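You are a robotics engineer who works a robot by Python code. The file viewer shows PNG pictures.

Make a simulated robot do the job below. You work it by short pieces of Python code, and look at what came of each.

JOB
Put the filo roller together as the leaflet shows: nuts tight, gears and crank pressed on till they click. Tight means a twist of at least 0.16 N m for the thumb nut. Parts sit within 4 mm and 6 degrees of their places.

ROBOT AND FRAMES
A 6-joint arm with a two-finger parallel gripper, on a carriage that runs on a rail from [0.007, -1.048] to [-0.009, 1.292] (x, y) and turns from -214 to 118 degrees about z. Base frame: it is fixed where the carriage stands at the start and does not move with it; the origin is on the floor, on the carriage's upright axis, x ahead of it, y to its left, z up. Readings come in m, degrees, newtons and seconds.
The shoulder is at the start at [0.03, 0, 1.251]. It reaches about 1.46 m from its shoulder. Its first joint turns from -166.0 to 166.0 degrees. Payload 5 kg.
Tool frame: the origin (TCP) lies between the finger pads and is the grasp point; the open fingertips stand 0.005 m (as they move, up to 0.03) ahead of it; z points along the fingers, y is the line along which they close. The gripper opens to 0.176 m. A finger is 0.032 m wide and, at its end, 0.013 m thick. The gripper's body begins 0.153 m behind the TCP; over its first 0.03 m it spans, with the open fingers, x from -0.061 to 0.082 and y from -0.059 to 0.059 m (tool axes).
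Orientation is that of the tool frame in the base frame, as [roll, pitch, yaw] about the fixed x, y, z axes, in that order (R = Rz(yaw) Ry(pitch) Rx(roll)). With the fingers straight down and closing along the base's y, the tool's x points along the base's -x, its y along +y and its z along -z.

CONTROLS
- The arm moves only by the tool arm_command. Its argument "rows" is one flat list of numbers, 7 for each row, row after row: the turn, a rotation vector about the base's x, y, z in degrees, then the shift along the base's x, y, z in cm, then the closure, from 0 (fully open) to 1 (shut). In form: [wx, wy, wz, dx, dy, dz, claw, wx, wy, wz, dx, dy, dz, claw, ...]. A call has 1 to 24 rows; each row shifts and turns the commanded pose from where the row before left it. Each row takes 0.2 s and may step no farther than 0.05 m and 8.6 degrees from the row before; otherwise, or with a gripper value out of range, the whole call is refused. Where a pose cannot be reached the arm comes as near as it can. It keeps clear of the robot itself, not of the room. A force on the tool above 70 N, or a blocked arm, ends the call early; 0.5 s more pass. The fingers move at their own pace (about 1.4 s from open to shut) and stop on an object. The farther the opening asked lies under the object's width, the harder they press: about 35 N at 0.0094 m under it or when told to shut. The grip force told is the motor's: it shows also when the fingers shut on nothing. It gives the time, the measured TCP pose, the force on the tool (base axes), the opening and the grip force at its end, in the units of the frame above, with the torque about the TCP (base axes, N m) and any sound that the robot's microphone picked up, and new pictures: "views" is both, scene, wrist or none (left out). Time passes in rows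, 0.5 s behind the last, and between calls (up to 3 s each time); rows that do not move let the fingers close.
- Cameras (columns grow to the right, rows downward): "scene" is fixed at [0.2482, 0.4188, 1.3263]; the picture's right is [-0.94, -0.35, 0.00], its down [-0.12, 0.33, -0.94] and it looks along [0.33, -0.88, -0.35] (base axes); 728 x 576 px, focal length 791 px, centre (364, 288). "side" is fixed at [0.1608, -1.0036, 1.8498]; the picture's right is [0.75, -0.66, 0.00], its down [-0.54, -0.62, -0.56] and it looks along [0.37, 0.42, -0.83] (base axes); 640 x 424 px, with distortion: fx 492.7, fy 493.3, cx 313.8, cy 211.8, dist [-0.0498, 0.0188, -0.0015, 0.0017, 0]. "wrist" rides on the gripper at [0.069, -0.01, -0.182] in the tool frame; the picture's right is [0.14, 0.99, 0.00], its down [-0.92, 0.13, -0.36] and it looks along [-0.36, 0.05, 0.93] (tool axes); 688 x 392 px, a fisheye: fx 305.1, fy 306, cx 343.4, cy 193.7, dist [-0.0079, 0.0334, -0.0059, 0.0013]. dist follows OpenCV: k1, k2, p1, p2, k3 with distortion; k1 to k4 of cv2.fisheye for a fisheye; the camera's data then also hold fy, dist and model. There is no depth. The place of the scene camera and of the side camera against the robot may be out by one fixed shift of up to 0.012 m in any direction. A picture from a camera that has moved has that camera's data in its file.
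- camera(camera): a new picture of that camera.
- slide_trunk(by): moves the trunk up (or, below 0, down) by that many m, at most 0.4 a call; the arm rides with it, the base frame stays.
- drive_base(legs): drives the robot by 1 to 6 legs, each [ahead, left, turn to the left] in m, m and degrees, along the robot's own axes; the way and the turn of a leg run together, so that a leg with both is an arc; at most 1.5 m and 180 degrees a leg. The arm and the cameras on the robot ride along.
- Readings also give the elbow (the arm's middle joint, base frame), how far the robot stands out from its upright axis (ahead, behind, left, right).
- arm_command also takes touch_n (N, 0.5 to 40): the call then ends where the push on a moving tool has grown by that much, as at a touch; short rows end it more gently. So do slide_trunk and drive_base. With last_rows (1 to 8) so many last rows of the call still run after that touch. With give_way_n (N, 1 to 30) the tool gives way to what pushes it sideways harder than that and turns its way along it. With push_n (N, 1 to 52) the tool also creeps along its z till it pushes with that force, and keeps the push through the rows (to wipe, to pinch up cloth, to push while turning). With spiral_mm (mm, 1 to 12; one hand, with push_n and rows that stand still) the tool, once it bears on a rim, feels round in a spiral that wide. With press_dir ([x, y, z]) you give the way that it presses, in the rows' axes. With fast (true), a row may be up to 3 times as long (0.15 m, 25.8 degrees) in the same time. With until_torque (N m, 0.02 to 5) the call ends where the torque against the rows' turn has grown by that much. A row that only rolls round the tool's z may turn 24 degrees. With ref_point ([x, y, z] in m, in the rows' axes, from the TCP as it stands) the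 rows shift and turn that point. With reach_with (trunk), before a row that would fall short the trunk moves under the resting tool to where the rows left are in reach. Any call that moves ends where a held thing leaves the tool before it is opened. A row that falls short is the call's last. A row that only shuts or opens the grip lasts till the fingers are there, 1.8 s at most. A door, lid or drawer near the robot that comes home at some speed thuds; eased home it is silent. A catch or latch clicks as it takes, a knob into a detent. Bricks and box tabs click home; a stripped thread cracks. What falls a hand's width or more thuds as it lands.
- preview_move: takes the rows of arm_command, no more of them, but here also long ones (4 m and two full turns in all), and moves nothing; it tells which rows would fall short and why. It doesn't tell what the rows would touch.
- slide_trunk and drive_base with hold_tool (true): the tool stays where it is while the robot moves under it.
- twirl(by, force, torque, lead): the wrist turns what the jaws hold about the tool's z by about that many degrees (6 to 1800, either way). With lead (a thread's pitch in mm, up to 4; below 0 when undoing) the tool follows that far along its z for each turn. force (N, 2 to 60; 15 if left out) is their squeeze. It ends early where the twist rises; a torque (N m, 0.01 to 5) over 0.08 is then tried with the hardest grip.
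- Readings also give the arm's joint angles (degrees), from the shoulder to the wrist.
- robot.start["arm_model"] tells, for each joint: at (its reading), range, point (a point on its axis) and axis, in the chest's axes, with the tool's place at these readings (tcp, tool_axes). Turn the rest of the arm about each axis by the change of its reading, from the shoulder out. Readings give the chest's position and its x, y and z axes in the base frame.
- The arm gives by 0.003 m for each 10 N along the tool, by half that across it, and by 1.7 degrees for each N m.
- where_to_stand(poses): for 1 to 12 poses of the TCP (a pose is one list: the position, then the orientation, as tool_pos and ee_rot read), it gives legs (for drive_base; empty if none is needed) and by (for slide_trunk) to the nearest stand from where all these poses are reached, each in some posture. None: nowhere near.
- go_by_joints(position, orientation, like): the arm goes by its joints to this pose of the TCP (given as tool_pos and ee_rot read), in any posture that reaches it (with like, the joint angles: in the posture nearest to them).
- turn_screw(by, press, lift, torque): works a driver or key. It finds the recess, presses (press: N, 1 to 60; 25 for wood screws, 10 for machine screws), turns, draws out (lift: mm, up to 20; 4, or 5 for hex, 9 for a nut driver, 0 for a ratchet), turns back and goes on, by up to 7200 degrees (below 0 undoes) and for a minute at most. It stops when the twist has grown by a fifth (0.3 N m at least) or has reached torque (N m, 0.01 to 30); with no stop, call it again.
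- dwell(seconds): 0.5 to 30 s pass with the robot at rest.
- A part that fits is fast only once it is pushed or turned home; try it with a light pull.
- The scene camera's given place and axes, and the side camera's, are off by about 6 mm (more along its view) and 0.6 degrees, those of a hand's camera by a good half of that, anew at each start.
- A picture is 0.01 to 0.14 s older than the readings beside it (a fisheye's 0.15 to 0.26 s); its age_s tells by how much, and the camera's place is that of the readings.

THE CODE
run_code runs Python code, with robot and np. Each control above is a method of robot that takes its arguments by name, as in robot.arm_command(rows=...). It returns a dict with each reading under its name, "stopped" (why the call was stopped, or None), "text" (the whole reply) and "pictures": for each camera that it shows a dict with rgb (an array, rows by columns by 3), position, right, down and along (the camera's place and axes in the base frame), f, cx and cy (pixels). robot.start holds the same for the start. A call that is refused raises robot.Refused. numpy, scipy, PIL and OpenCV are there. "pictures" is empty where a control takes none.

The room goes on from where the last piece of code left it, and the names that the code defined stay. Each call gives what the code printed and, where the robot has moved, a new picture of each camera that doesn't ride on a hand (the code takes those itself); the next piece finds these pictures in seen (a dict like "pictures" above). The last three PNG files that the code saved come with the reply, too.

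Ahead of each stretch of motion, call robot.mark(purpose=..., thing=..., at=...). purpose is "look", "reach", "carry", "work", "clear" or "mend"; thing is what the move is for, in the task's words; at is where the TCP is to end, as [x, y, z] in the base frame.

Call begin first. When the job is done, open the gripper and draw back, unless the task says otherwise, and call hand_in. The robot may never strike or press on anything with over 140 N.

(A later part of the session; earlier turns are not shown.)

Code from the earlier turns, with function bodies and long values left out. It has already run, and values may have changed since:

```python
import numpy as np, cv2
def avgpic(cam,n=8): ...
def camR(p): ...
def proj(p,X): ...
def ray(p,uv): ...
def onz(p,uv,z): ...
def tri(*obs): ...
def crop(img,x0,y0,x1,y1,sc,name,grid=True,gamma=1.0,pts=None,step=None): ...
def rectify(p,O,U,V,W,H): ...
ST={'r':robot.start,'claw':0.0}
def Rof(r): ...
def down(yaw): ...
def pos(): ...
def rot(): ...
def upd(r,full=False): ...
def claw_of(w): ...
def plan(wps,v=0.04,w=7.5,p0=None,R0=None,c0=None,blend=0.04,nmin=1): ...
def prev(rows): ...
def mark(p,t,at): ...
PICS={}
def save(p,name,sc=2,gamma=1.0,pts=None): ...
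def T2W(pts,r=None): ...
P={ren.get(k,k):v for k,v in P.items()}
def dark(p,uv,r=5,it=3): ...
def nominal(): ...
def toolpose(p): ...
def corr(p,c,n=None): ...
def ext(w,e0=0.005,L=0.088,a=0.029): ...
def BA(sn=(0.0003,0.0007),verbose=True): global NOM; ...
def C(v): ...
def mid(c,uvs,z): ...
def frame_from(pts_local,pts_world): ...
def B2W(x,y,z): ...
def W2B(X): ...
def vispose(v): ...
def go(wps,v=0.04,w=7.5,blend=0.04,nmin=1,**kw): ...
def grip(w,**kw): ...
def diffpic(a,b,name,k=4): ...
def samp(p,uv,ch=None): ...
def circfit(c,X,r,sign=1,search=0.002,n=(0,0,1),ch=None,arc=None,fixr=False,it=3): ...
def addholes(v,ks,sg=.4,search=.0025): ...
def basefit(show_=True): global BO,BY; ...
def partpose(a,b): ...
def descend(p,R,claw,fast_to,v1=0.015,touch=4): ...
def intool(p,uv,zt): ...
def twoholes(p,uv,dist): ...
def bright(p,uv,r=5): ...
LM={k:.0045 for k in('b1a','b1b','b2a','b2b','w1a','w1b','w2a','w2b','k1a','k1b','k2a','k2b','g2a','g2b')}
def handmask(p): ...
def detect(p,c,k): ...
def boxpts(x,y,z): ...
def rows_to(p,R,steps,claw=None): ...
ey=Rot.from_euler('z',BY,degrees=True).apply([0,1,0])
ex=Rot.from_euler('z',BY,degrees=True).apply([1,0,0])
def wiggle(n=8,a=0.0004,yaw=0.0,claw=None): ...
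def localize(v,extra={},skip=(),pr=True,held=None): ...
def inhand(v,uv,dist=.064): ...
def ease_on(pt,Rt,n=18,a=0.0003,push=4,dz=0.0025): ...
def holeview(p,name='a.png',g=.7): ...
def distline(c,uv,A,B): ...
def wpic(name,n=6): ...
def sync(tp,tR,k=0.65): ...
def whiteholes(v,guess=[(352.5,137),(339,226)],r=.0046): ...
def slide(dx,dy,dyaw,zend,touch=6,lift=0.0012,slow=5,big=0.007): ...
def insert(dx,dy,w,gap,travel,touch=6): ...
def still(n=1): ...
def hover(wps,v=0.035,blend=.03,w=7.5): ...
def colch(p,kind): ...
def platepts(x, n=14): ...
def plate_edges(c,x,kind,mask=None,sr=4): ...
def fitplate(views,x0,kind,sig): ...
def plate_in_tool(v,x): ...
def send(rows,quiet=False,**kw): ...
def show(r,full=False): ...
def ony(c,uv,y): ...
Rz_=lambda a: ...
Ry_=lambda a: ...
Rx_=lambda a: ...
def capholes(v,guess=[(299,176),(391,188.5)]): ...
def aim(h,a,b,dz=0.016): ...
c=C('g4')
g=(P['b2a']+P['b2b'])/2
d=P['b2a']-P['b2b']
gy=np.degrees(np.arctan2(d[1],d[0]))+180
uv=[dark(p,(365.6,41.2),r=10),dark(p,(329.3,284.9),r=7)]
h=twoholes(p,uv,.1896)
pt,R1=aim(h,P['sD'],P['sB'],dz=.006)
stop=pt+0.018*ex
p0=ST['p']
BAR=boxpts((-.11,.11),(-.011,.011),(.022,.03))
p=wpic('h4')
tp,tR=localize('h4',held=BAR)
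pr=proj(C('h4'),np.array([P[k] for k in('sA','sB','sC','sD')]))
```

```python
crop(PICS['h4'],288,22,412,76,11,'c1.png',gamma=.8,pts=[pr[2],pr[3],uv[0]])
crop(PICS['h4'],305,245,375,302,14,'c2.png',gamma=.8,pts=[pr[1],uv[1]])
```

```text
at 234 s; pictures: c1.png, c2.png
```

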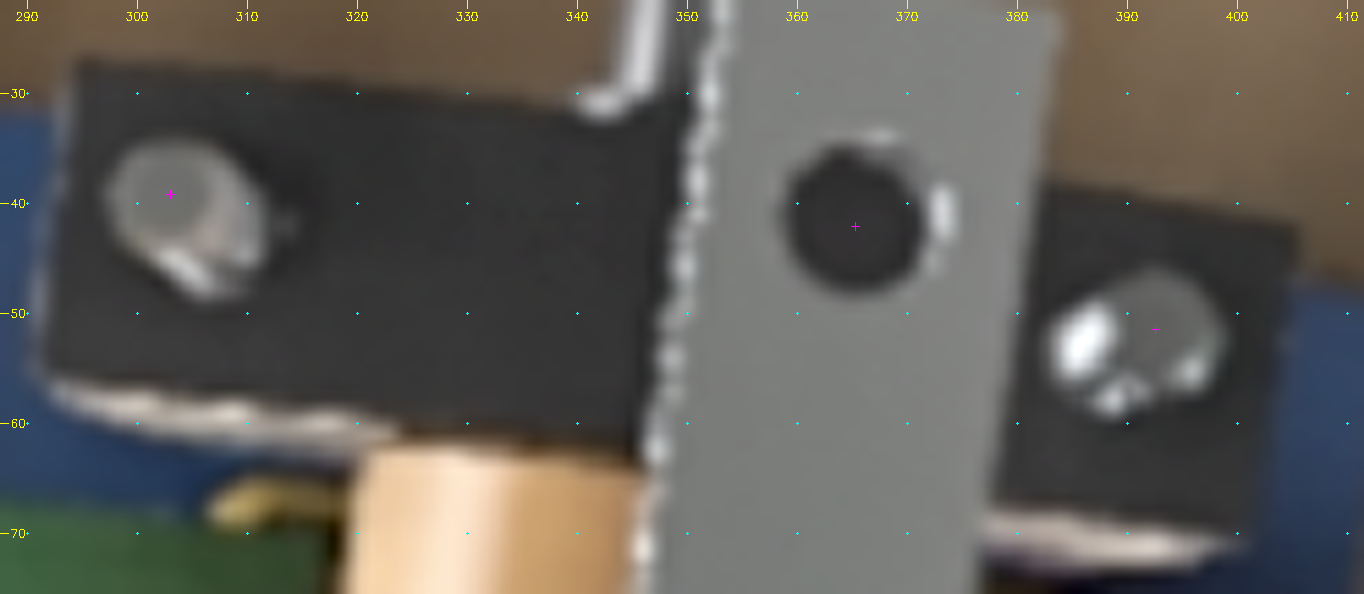

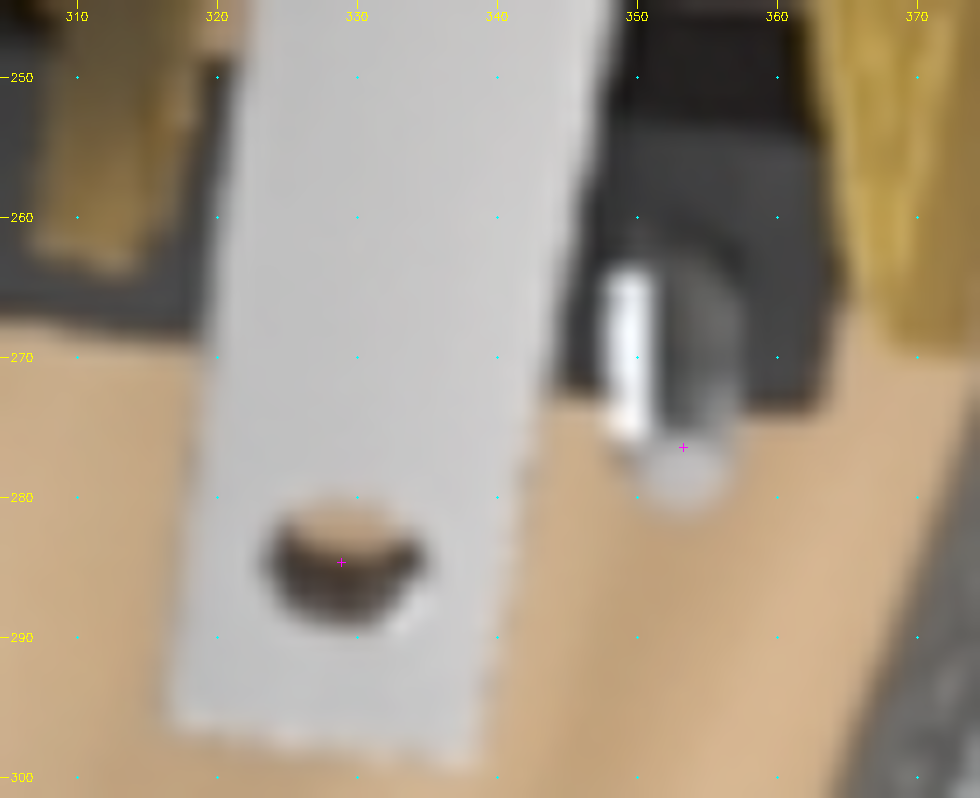

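```python
uv=[(365.9,41.4),(329.0,284.7)]
h=twoholes(PICS['h4'],uv,.1896); print(h)
tp,tR=localize('h4',extra={'sC':(302.6,38.7,.2),'sD':(393.0,50.8,.2),'sB':(353.2,278.3,.2)},held=BAR)
s=twoholes(PICS['h4'],[(393.0,50.8),(353.2,278.3)],.1896); print('studs in tool',s, 'CD',twoholes(PICS['h4'],[(393.0,50.8),(302.6,38.7)],.064))
print(tR.inv().apply(np.array([P['sD'],P['sB']])-tp))
```

```text
[[ 0.0949  0.0001  0.0217]
 [-0.0947 -0.0004  0.0217]]
h4 lm 4 rms 0.15 {} n [ 1.3  0.5 -2.1 -1.3 -4.7  0.5]
   tcp [ 0.5064 -0.4968  1.0376] base [-0.0107 -0.0013  1.0376] rpy [-179.66   -0.27  -83.9 ] vis-est mm [ 3.1 -0.7 -0.4] [-0.01 -0.31 -0.12]
studs in tool [[ 0.0934  0.0206  0.0365]
 [-0.0962  0.0208  0.0365]] CD [[ 0.0936  0.0208  0.0382]
 [ 0.0933 -0.0432  0.0382]]
[[ 0.0934  0.0208  0.0376]
 [-0.0962  0.0209  0.0367]]
at 234 s; pictures: none, as the robot has not moved
```

```python
ST['p']=tp.copy(); ST['R']=tR
pt,R1=aim(h,P['sD'],P['sB'],dz=.006); print(pt,R1.as_euler('xyz',degrees=True))
r=hover([(pt+[0,0,.004],R1,None)],v=0.01)
p=wpic('h5'); tp,tR=localize('h5',held=BAR); pr=proj(C('h5'),np.array([P[k] for k in('sA','sB','sC','sD')])); print(pr)
crop(PICS['h5'],262,15,392,76,10,'c1.png',gamma=.8,pts=[pr[2],pr[3],uv[0]])
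crop(PICS['h5'],300,245,370,302,14,'c2.png',gamma=.8,pts=[pr[1],uv[1]])
```

```text
[ 0.4855 -0.4976  1.028 ] [-179.6638   -0.2681  -83.6969]
t=234.9 p=[0.4816, -0.4987, 1.0333] rpy=[179.6, 0.1, -83.9] F=[-1.0, -0.2, -1.8] T=[0.02, -0.03, 0.04] w=0.0198 grip=34.9 j=[-7.3, 6.1, 0.0, 133.2, 0.2, 40.9, -88.6] 
h5 lm 1 rms 0.02 {} n [ 0.1  0.2  0.   0.2 -0.1  0.1]
   tcp [ 0.4837 -0.4972  1.0323] base [-0.0334  0.0008  1.0323] rpy [179.66   0.15 -83.88] vis-est mm [-1.8  0.4  0.3] [ 0.34  0.72 -0.18]
[[255.4803 266.3352]
 [327.5331 276.3256]
 [268.8814  31.8582]
 [361.5144  41.4913]]
at 235 s; pictures: scene, side, c1.png, c2.png
```

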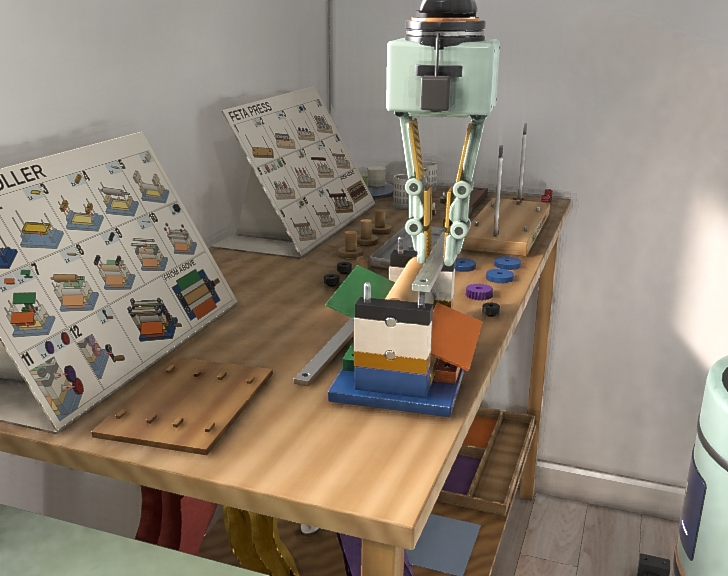

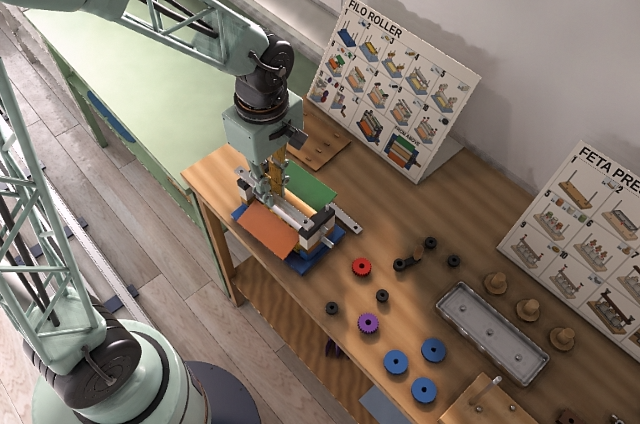

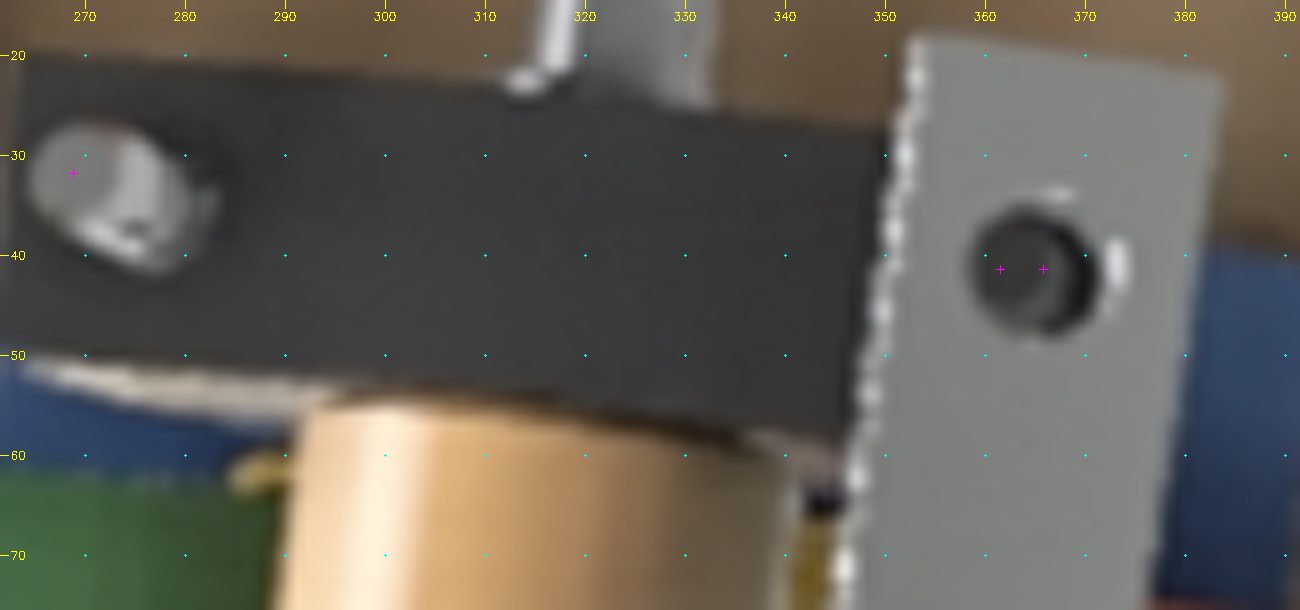

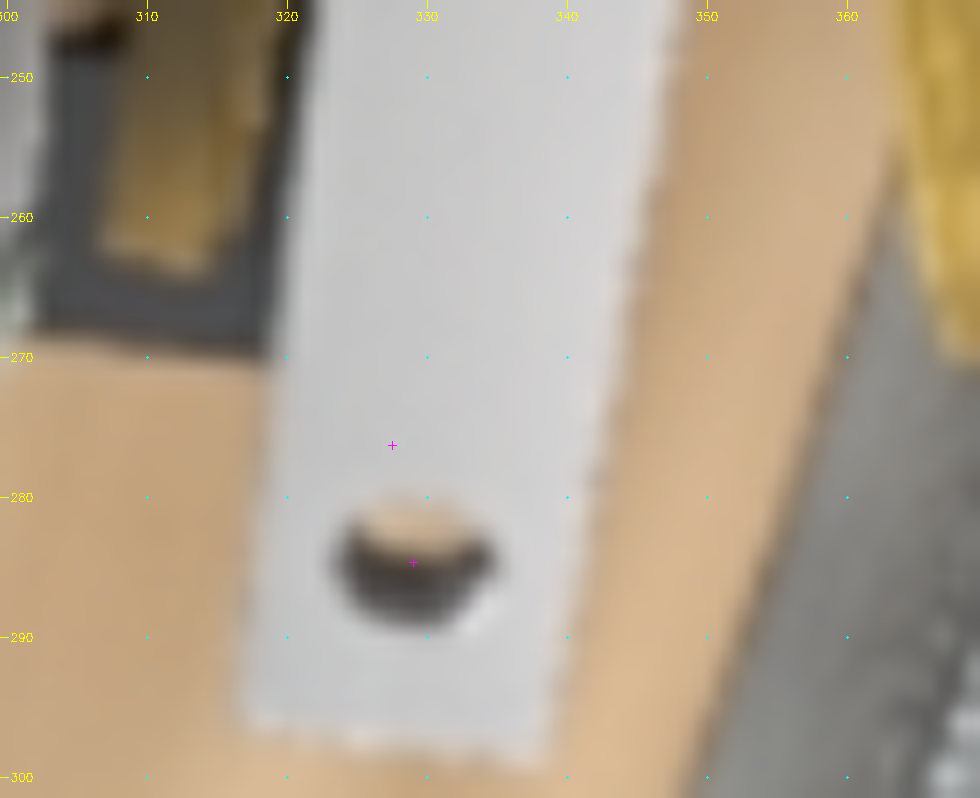

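```python
tp,tR=localize('h5',extra={'sC':(268.9,31.7,.2),'sD':(361.8,41.3,.3)},held=BAR)
hb=tp+tR.apply(h+[0,0,.006]); e=np.array([P['sD'],P['sB']])-hb; eb=np.c_[e@ex,e@ey,e[:,2]]; print(eb*1000)
dyaw=np.degrees((eb[0,0]-eb[1,0])/.19); print(dyaw)
tilt=np.degrees((eb[1,2]-eb[0,2])/.19); print(tilt)
w=tilt*.7*ex+[0,0,dyaw]
r=insert(eb[:,0].mean(),eb[:,1].mean(),w,-eb[:,2].mean(),0.0217,touch=4)
p=wpic('h6'); tp,tR=localize('h6',held=BAR); pr=proj(C('h6'),np.array([P[k] for k in('sA','sB','sC','sD')])); print(pr)
crop(PICS['h6'],255,10,395,76,10,'c1.png',gamma=.8,pts=[pr[2],pr[3],uv[0]])
crop(PICS['h6'],300,255,370,312,14,'c2.png',gamma=.8,pts=[pr[1],uv[1]])
```

```text
h5 lm 3 rms 0.04 {} n [ 0.2  0.3 -0.4  0.  -0.1 -0.2]
   tcp [ 0.4838 -0.4971  1.0319] base [-0.0332  0.0008  1.0319] rpy [179.66   0.14 -83.89] vis-est mm [-1.7  0.5 -0.1] [ 0.33  0.71 -0.2 ]
[[ 2.2755 -0.8322 -3.633 ]
 [ 1.6274 -0.8312 -4.086 ]]
0.19545349049880947
-0.1365965443959968
t=238.3 p=[0.4841, -0.4977, 1.0144] rpy=[-180.0, -0.2, -83.5] F=[-0.4, 0.5, -1.2] T=[-0.05, 0.04, 0.0] w=0.0198 grip=34.6 j=[-7.3, 7.6, 0.0, 134.5, -0.1, 37.9, -88.8] STOP
   > stopped in row 14: the force on the tool changed by as much as was asked; the commanded pose now lies on the row's line, as far along as the tool got
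h6 lm 1 rms 0.07 {} n [ 0.7 -0.3  0.3 -0.3 -0.7 -0. ]
   tcp [ 0.4847 -0.4982  1.0139] base [-0.0324 -0.0003  1.0139] rpy [179.94  -0.03 -83.46] vis-est mm [ 0.6 -0.5 -0.5] [0.16 0.08 0.04]
[[250.6727 279.5396]
 [326.8423 290.956 ]
 [264.8624  29.184 ]
 [365.7427  40.2934]]
at 238 s; pictures: scene, side, c1.png, c2.png
```

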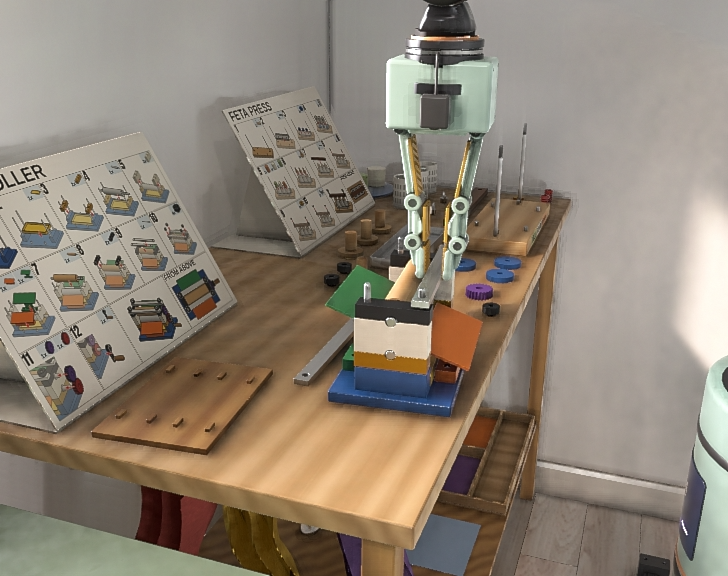

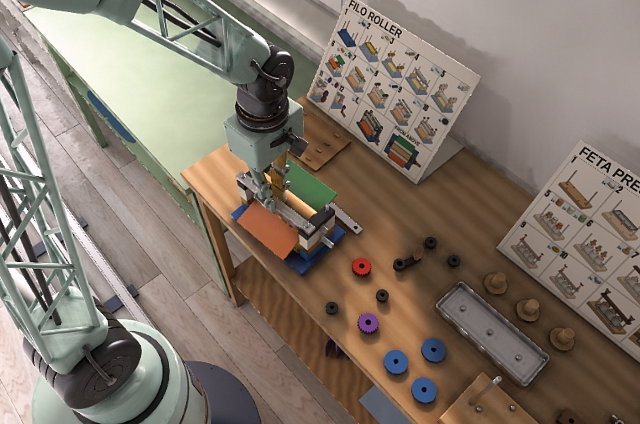

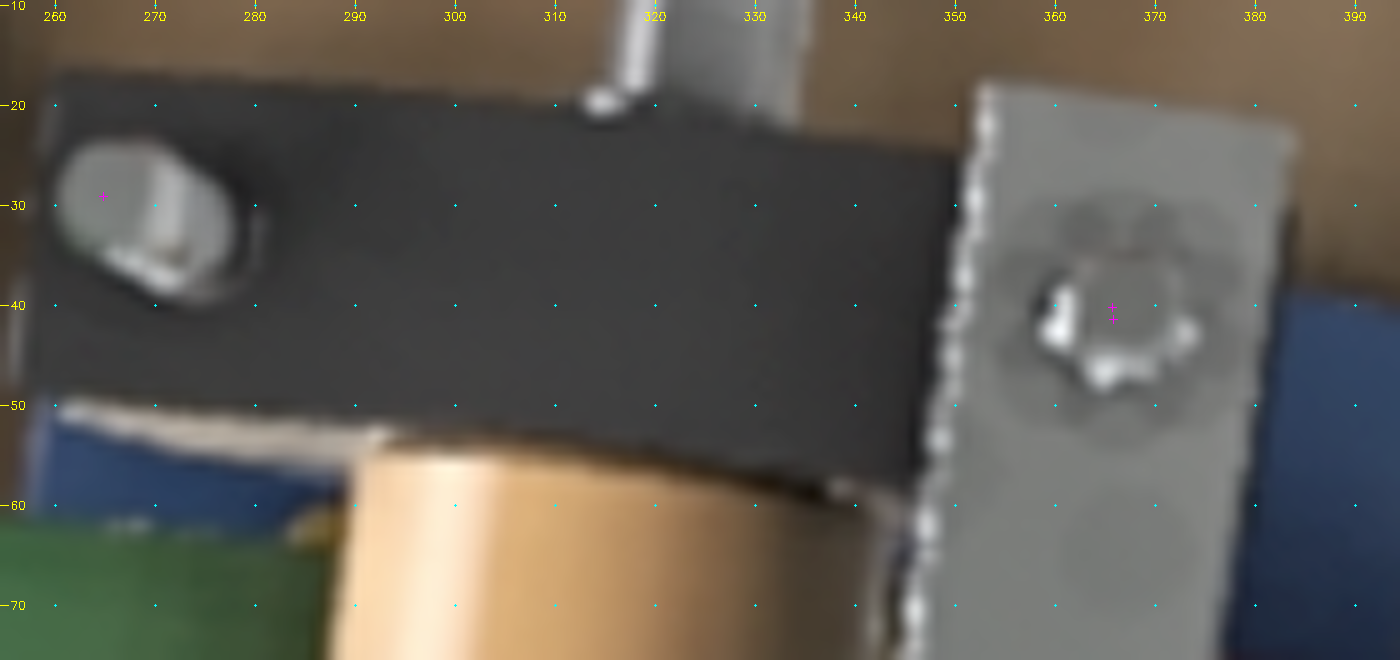

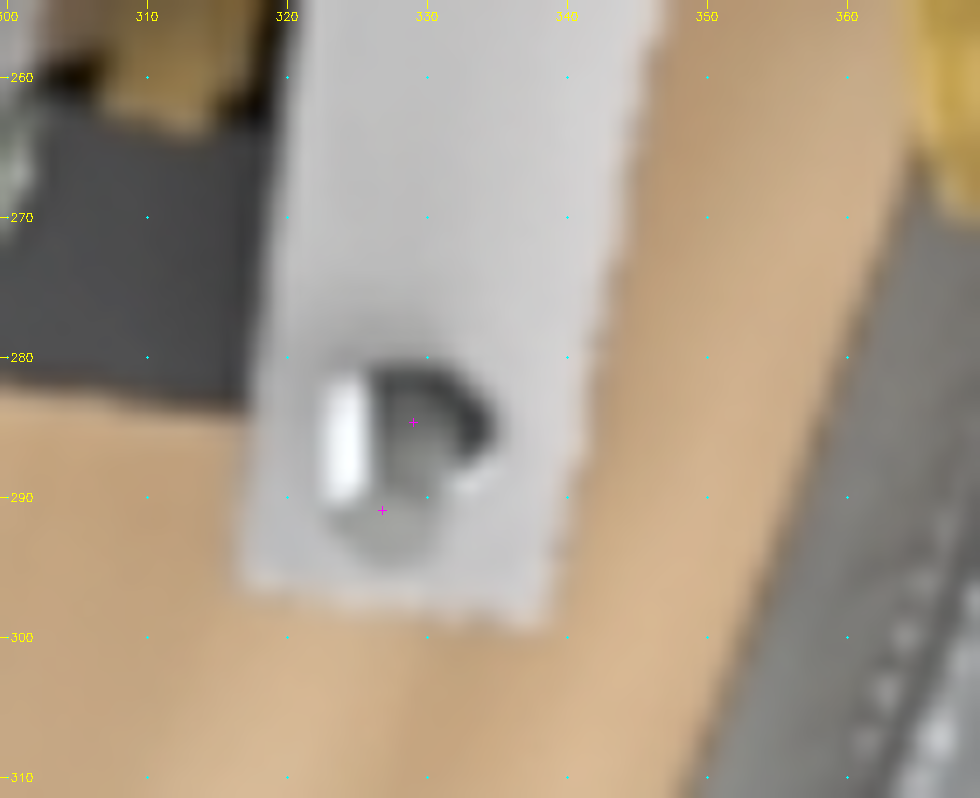

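```python
s=twoholes(PICS['h6'],[(366.4,40.0),(327.2,291.7)],.1896); print(s, h, (s-h)*1000)
d=tR.apply(s-h); d=np.c_[d@ex,d@ey]; print(d*1000)
```

```text
[[ 0.0946 -0.0002  0.0125]
 [-0.095  -0.0015  0.0125]] [[ 0.0949  0.0001  0.0217]
 [-0.0947 -0.0004  0.0217]] [[-0.2494 -0.2954 -9.1989]
 [-0.2457 -1.0719 -9.1989]]
[[0.3029 0.2569]
 [1.0793 0.2594]]
at 238 s; pictures: none, as the robot has not moved
```

```python
mark('mend','tie bar',[0.4855,-0.4976,1.007])
dd=100*(0.0006*ex+0.0002*ey); cl=ST['claw']
r=send([[0,0,-.22,dd[0],dd[1],.08,cl]]+[[0,0,0,0,0,-s,cl] for s in(.1,.1,.1,.15,.15,.15,.15,.1,.1)],touch_n=4)
p=wpic('h7'); tp,tR=localize('h7',held=BAR); pr=proj(C('h7'),np.array([P[k] for k in('sA','sB','sC','sD')])); print(pr)
crop(PICS['h7'],255,10,395,76,10,'c1.png',gamma=.8,pts=[pr[2],pr[3],uv[0]])
crop(PICS['h7'],300,255,370,312,14,'c2.png',gamma=.8,pts=[pr[1],uv[1]])
```

```text
t=240.3 p=[0.4841, -0.4978, 1.0089] rpy=[179.9, -0.2, -83.5] F=[-0.2, 1.3, -0.3] T=[-0.1, -0.02, -0.05] w=0.0198 grip=34.7 j=[-7.5, 8.0, 0.0, 134.7, -0.4, 37.3, -88.2] STOP
   > stopped in row 7: the force on the tool changed by as much as was asked; the commanded pose now lies on the row's line, as far along as the tool got
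h7 lm 1 rms 0.05 {} n [ 0.5 -0.   0.2 -0.  -0.6  0.1]
   tcp [ 0.4859 -0.4977  1.008 ] base [-0.0312  0.      1.008 ] rpy [179.94  -0.26 -83.62] vis-est mm [ 1.8  0.1 -0.9] [-0.05 -0.05 -0.12]
[[250.5045 284.4322]
 [328.3665 295.8991]
 [264.1058  27.8632]
 [368.001   39.0503]]
at 240 s; pictures: scene, side, c1.png, c2.png
```

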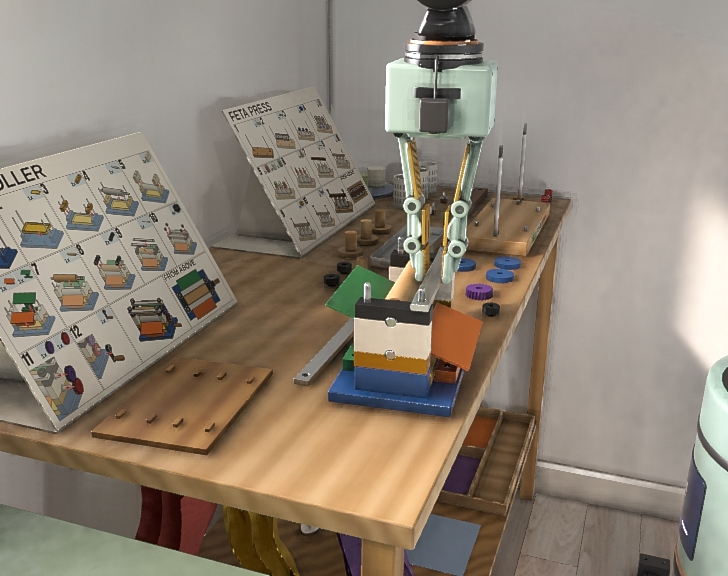

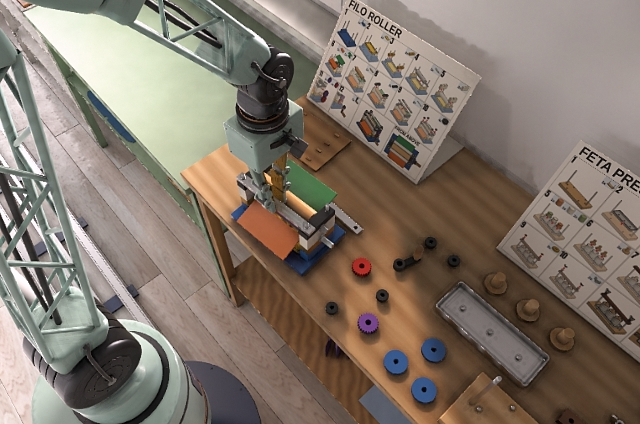

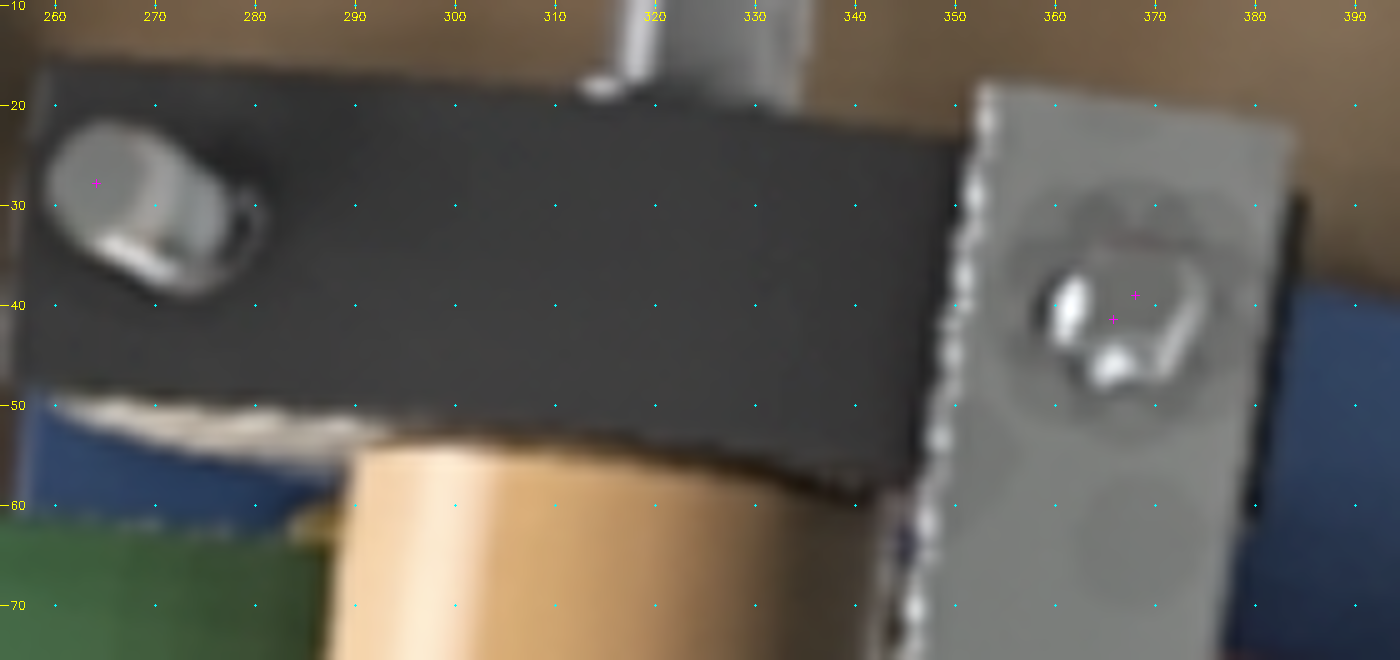

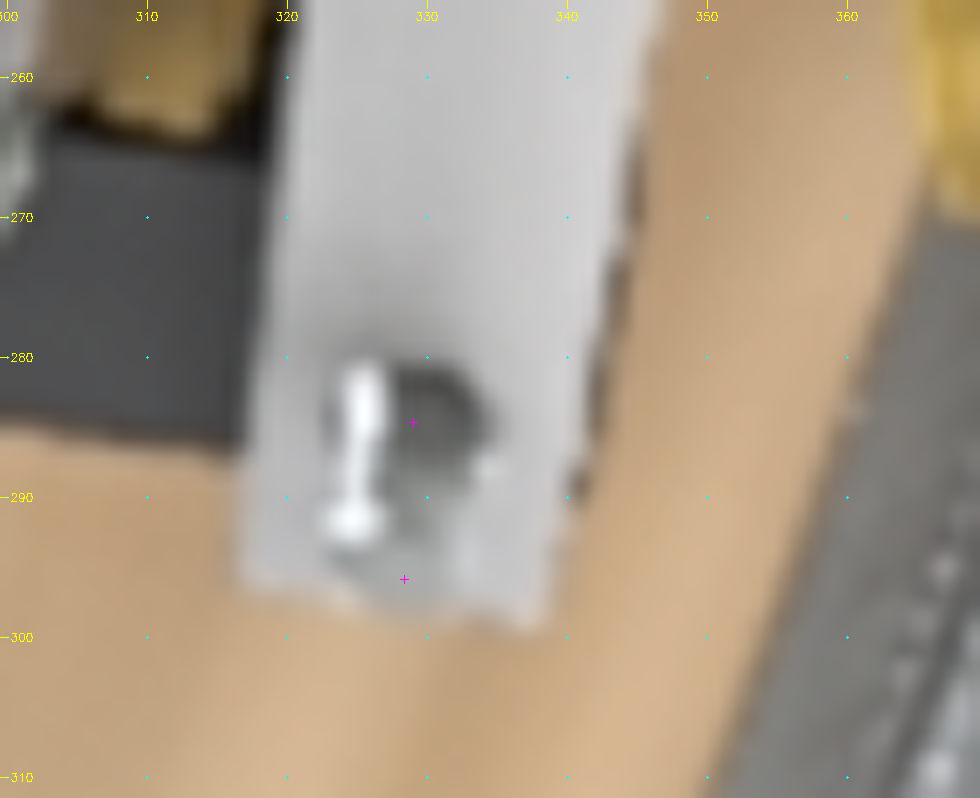

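```python
crop(PICS['h4'],225,45,275,85,12,'c1.png'); crop(PICS['g6'],225,160,275,200,12,'c2.png'); crop(PICS['g3'],355,35,405,75,12,'c3.png')
for v,uv_ in(('h4',(241.3,64.2)),('g4',(247.8,135.5))):
    print(v,[W2B(onz(C(v),uv_,z)).round(4) for z in(.95,.957,.964)])
```

```text
h4 [array([ 0.0933, -0.074 ,  0.95  ]), array([ 0.0908, -0.0739,  0.957 ]), array([ 0.0884, -0.0737,  0.964 ])]
g4 [array([ 0.0928, -0.0719,  0.95  ]), array([ 0.0906, -0.0734,  0.957 ]), array([ 0.0885, -0.075 ,  0.964 ])]
at 240 s; pictures: c1.png, c2.png, c3.png
```

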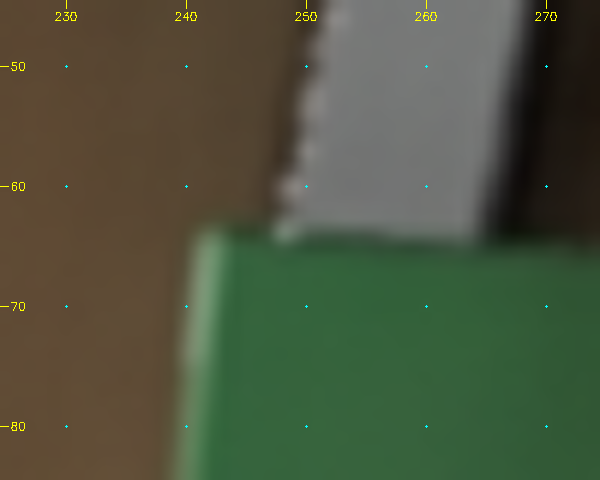

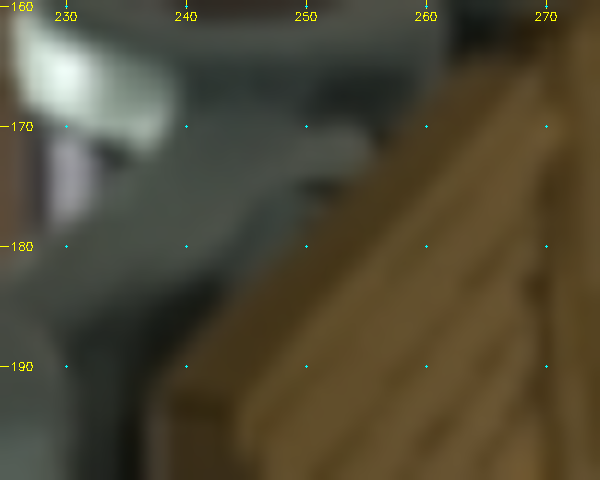

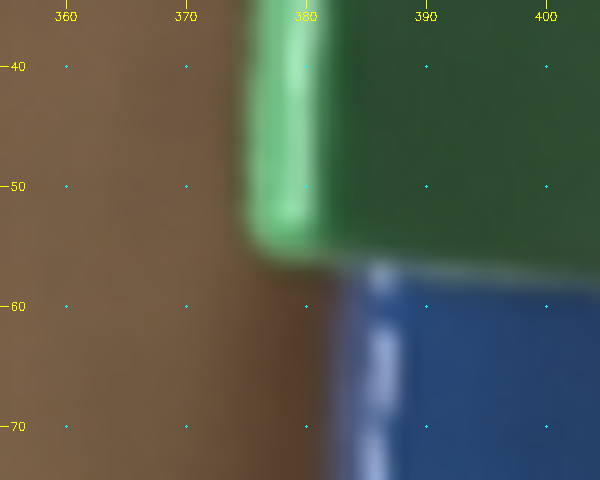

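```python
print('knuckle face',intool(PICS['h4'],[(282,199),(415,216)],-0.064))
u=(P['b1a']-P['b1b']); u[2]=0; u/=np.linalg.norm(u); gy=np.degrees(np.arctan2(u[1],u[0]))+180
g=P['b1b']+0.021*u+0.0012*ex; print(g,W2B(g),gy)
sync(tp,tR)
mark('clear','tie bar',[0.486,-0.498,1.04])
grip(0.028,quiet=True)
mark('reach','tie bar',[g[0],g[1],0.880])
p0=ST['p']; q=g-0.008*u
r=hover([(np.array([p0[0],p0[1],1.044]),None,None),(np.array([0.585,-0.575,1.046]),None,None),(np.array([q[0],q[1],1.01]),down(gy),None),(np.array([q[0],q[1],0.902]),None,None)],v=0.035,blend=.025)
p=wpic('i1'); tp,tR=localize('i1'); save(p,'i1.png',gamma=.8,pts=proj(C('i1'),np.array([P[k] for k in LM])))
```

```text
knuckle face [[ 0.0162 -0.0296 -0.064 ]
 [ 0.0162  0.0282 -0.064 ]]
[ 0.6339 -0.5857  0.8565] [ 0.1066 -0.1033  0.8565] 271.1535009336933
t=243.6 p=[0.6331, -0.594, 0.9035] rpy=[-180.0, 0.0, -88.9] F=[-0.4, 0.2, -0.1] T=[-0.03, 0.05, 0.0] w=0.0281 grip=0.0 j=[3.7, 25.7, 0.0, 123.7, 0.0, 30.6, -94.5] 
i1 lm 4 rms 0.48 {'red': [0.9, -0.6]} n [-0.7 -0.4  2.   0.1 -0.   0.2]
   tcp [ 0.633  -0.5938  0.9042] base [ 0.1047 -0.1112  0.9042] rpy [179.96  -0.05 -88.77] vis-est mm [-1.1 -0.1  2.2] [-0.05  0.04  0.08]
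at 244 s; pictures: scene, side, i1.png
```

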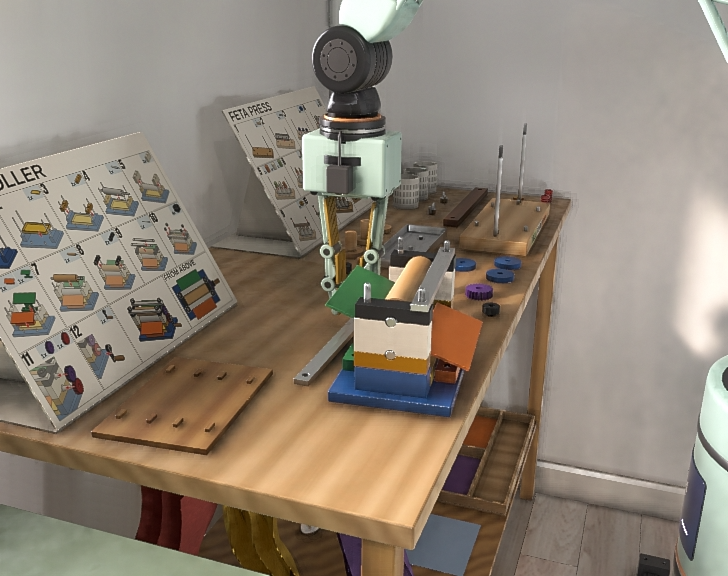

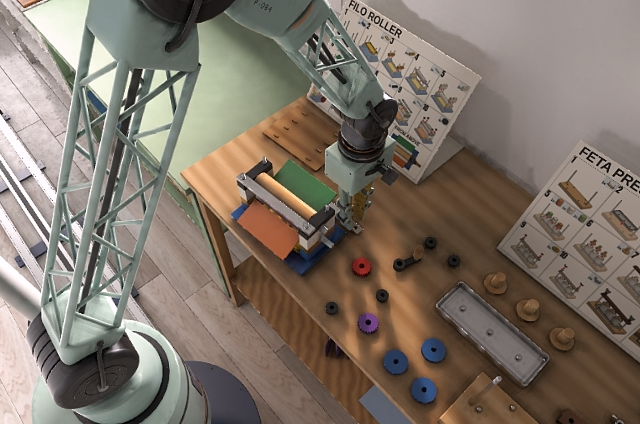

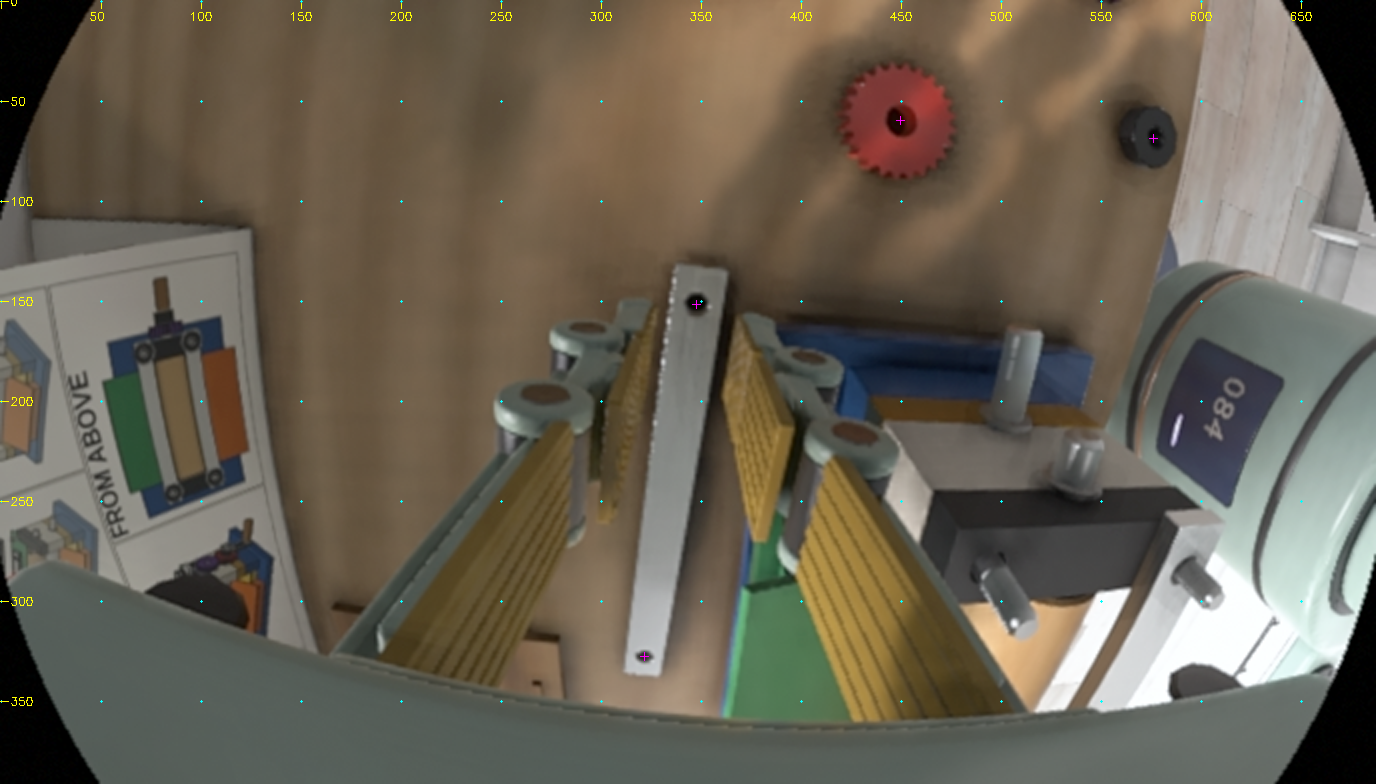

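```python
sync(tp,tR)
r=send(rows_to([g[0],g[1],0.8795],down(gy),[.006,.007,.005,.003,.002,.002]),touch_n=3)
p=wpic('i2',3); tp,tR=localize('i2')
if tp[2]<0.882:
    r=grip(0.008)
    p=wpic('i3'); crop(p,280,120,440,370,5,'c1.png',gamma=.8)
```

```text
t=245.5 p=[0.634, -0.5855, 0.8822] rpy=[-180.0, 0.0, -88.9] F=[0.6, 1.2, 0.3] T=[0.0, 0.03, -0.03] w=0.0281 grip=0.0 j=[2.9, 27.4, 0.0, 124.3, -0.1, 28.3, -93.7] STOP
   > stopped in row 6: the force on the tool changed by as much as was asked; the commanded pose now lies on the row's line, as far along as the tool got
i2 lm 4 rms 0.59 {'nutA': [-1.4, 0.4]} n [ 0.6  0.6 -0.1  0.1 -1.1 -0.3]
   tcp [ 0.6346 -0.5856  0.8829] base [ 0.1072 -0.1032  0.8829] rpy [179.99  -0.06 -88.78] vis-est mm [ 0.6 -0.1  0.7] [-0.06  0.    0.12]
at 246 s; pictures: scene, side
```

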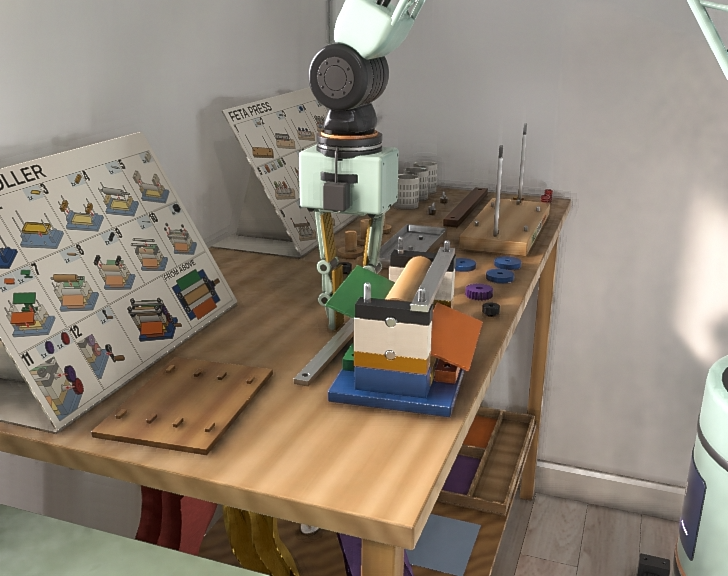

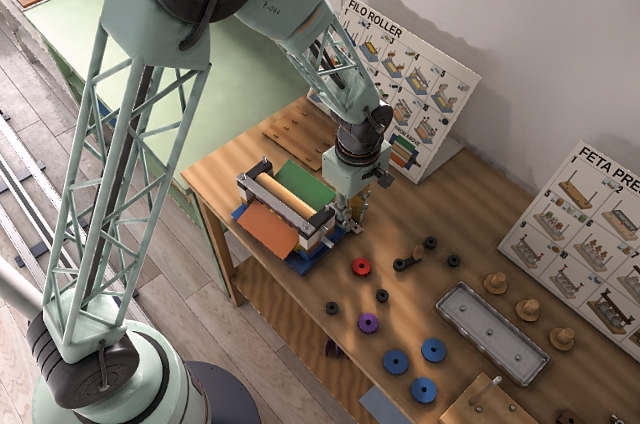

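```python
p=wpic('i2',8); crop(p,280,120,480,370,5,'c1.png',gamma=.7)
uv=[dark(p,proj(C('i2'),P['b1b'])[0],r=9),dark(p,proj(C('i2'),P['b1a'])[0],r=5)]; print(uv,twoholes(p,uv,.1896))
s=avgpic('side',8); crop(s,300,160,390,250,10,'c2.png',gamma=.8)
s=avgpic('scene',6); crop(s,300,240,410,350,8,'c3.png',gamma=.8)
print(ST['r']['text'])
```

```text
[(np.float64(352.3365537488967), np.float64(147.85483672756402)), (np.float64(323.02624338718), np.float64(337.9341798937458))] [[ 0.0217  0.0019  0.0254]
 [-0.1679  0.0016  0.0254]]
time: 245.5
tool_pos: [0.634, -0.5855, 0.8822]
ee_rot: [-180.0, 0.0, -88.9]
contact_force: [0.6, 1.2, 0.3]
torque: [0.0, 0.03, -0.03]
width: 0.0281
grip_force: 0.0
joint angles: [2.9, 27.4, 0.0, 124.3, -0.1, 28.3, -93.7]
elbow: [0.3724, -0.5727, 1.6082]
joints allow a turn about the tool's z of: [260.0, -80.0]
trunk travel left (down, up): [-0.019, 0.331]
robot x, y, heading: [0.0026, -0.5595, 0.1]
stands out: [0.69, 0.247, 2.08, 0.72]
chest position: [0.0043, -0.5594, 1.0522]
chest axes: [[1.0, 0.0061, 0.0], [-0.0061, 1.0, 0.0], [0.0, 0.0, 1.0]]
stopped in row 6: the force on the tool changed by as much as was asked; the commanded pose now lies on the row's line, as far along as the tool got
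at 246 s; pictures: c1.png, c2.png, c3.png
```

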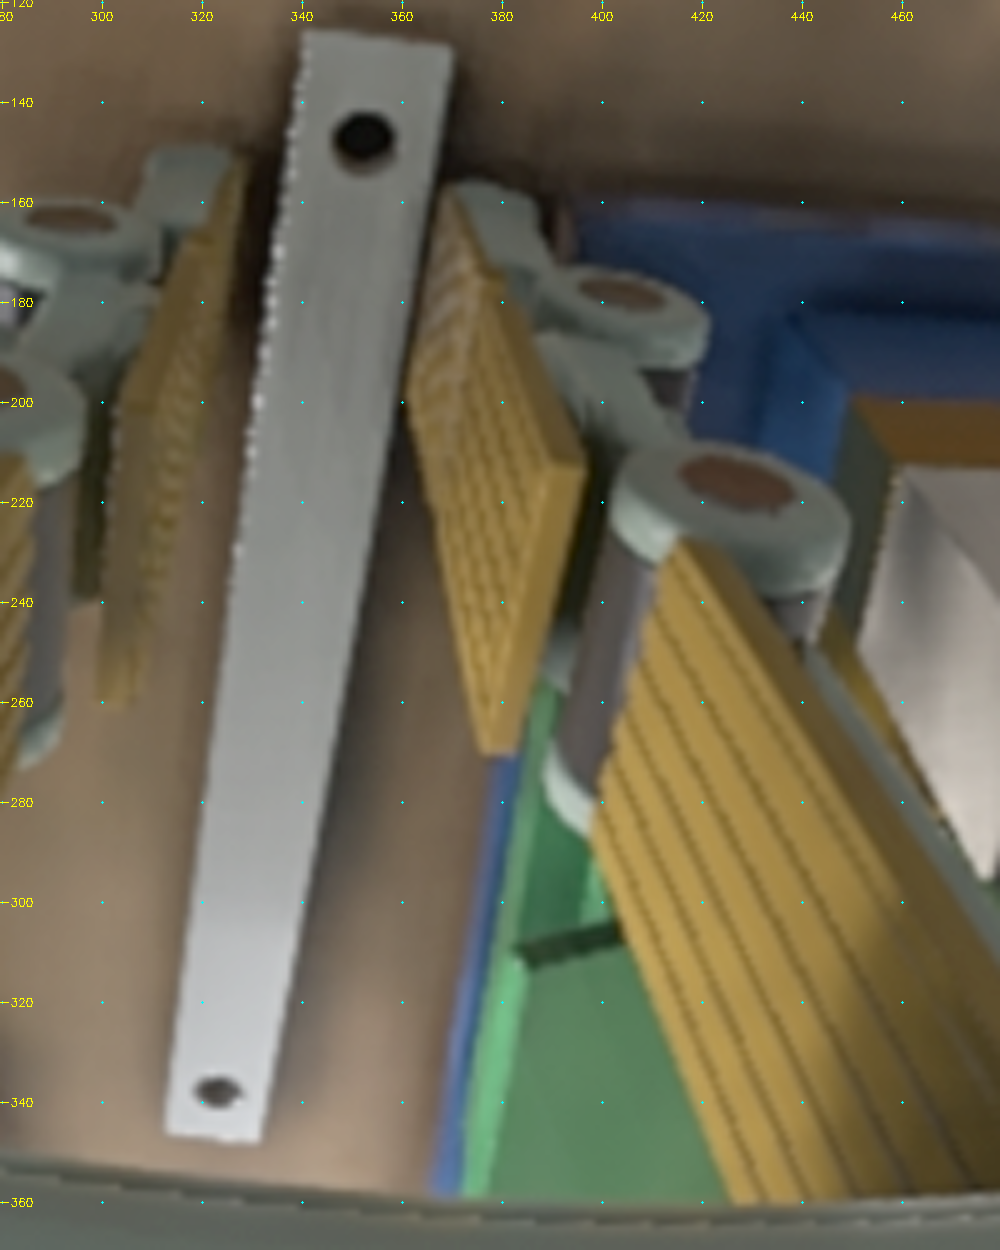

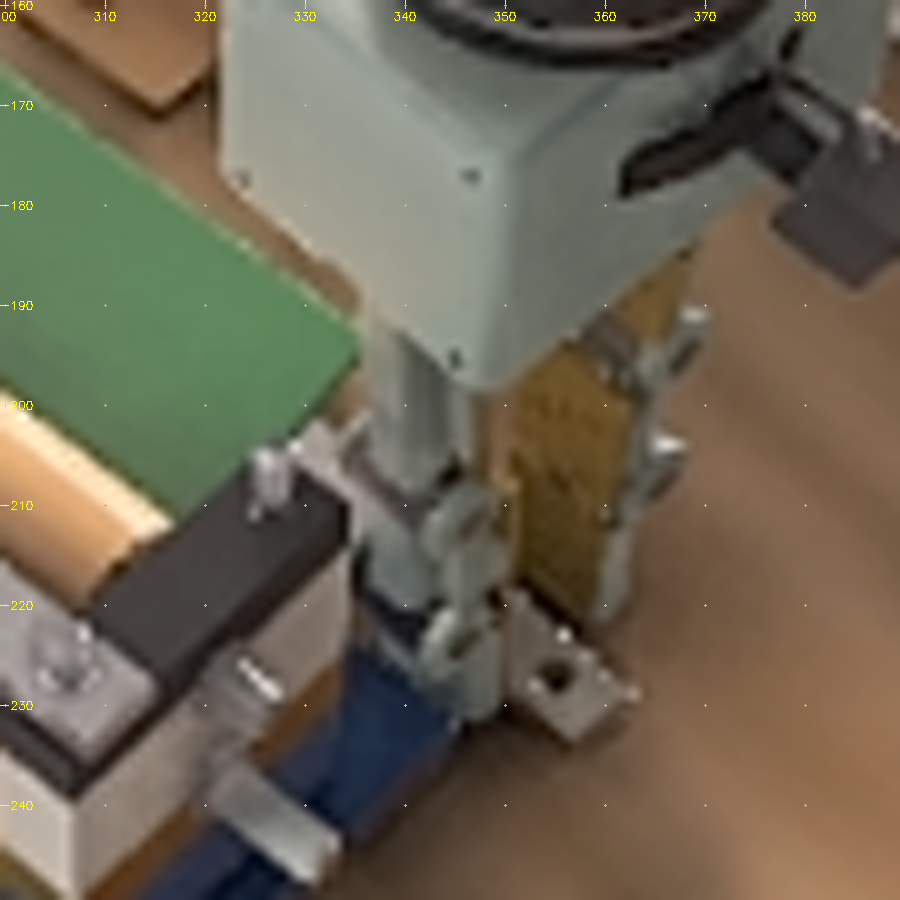

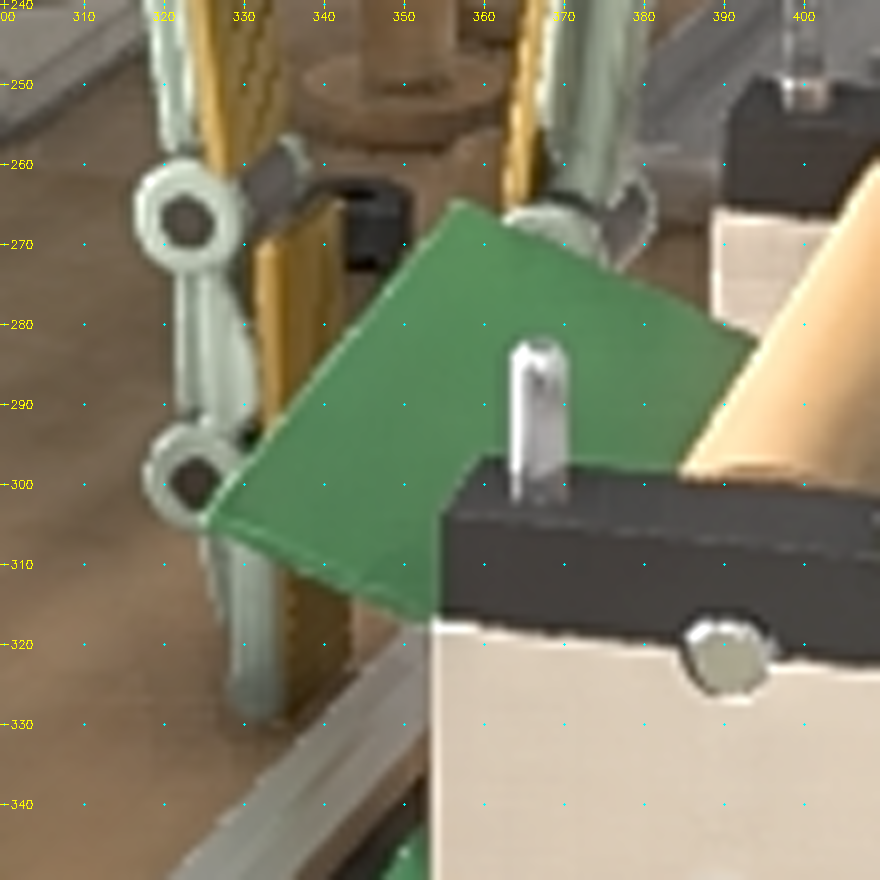

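```python
cl=ST['claw']
r=send([[0,0,0,0,0,-s,cl] for s in(.1,.1,.1)],touch_n=4)
p=wpic('i2',4); uv=[dark(p,(352.3,148.5),r=9),dark(p,(323,339),r=5)]; h=twoholes(p,uv,.1896); print(uv,h)
if h[0,2]<0.024:
    r=grip(0.008)
    p=wpic('i3'); crop(p,280,120,440,370,5,'c1.png',gamma=.8)
    uv=[dark(p,(350,149),r=9),dark(p,(321,340),r=5)]; h=twoholes(p,uv,.1896); print(uv,h)
```

```text
t=246.8 p=[0.6351, -0.585, 0.8832] rpy=[-180.0, 0.0, -88.9] F=[0.4, 0.4, 0.2] T=[-0.03, 0.01, -0.04] w=0.0281 grip=0.1 j=[2.9, 27.4, 0.0, 124.3, -0.1, 28.3, -93.7] STOP
   > stopped in row 3: the force on the tool changed by as much as was asked; the commanded pose now lies on the row's line, as far along as the tool got
[(np.float64(353.3335037580205), np.float64(148.119811058354)), (np.float64(323.504335260064), np.float64(338.5460727638175))] [[ 0.0218  0.0026  0.0245]
 [-0.1678  0.0021  0.0245]]
at 247 s; pictures: scene, side
```

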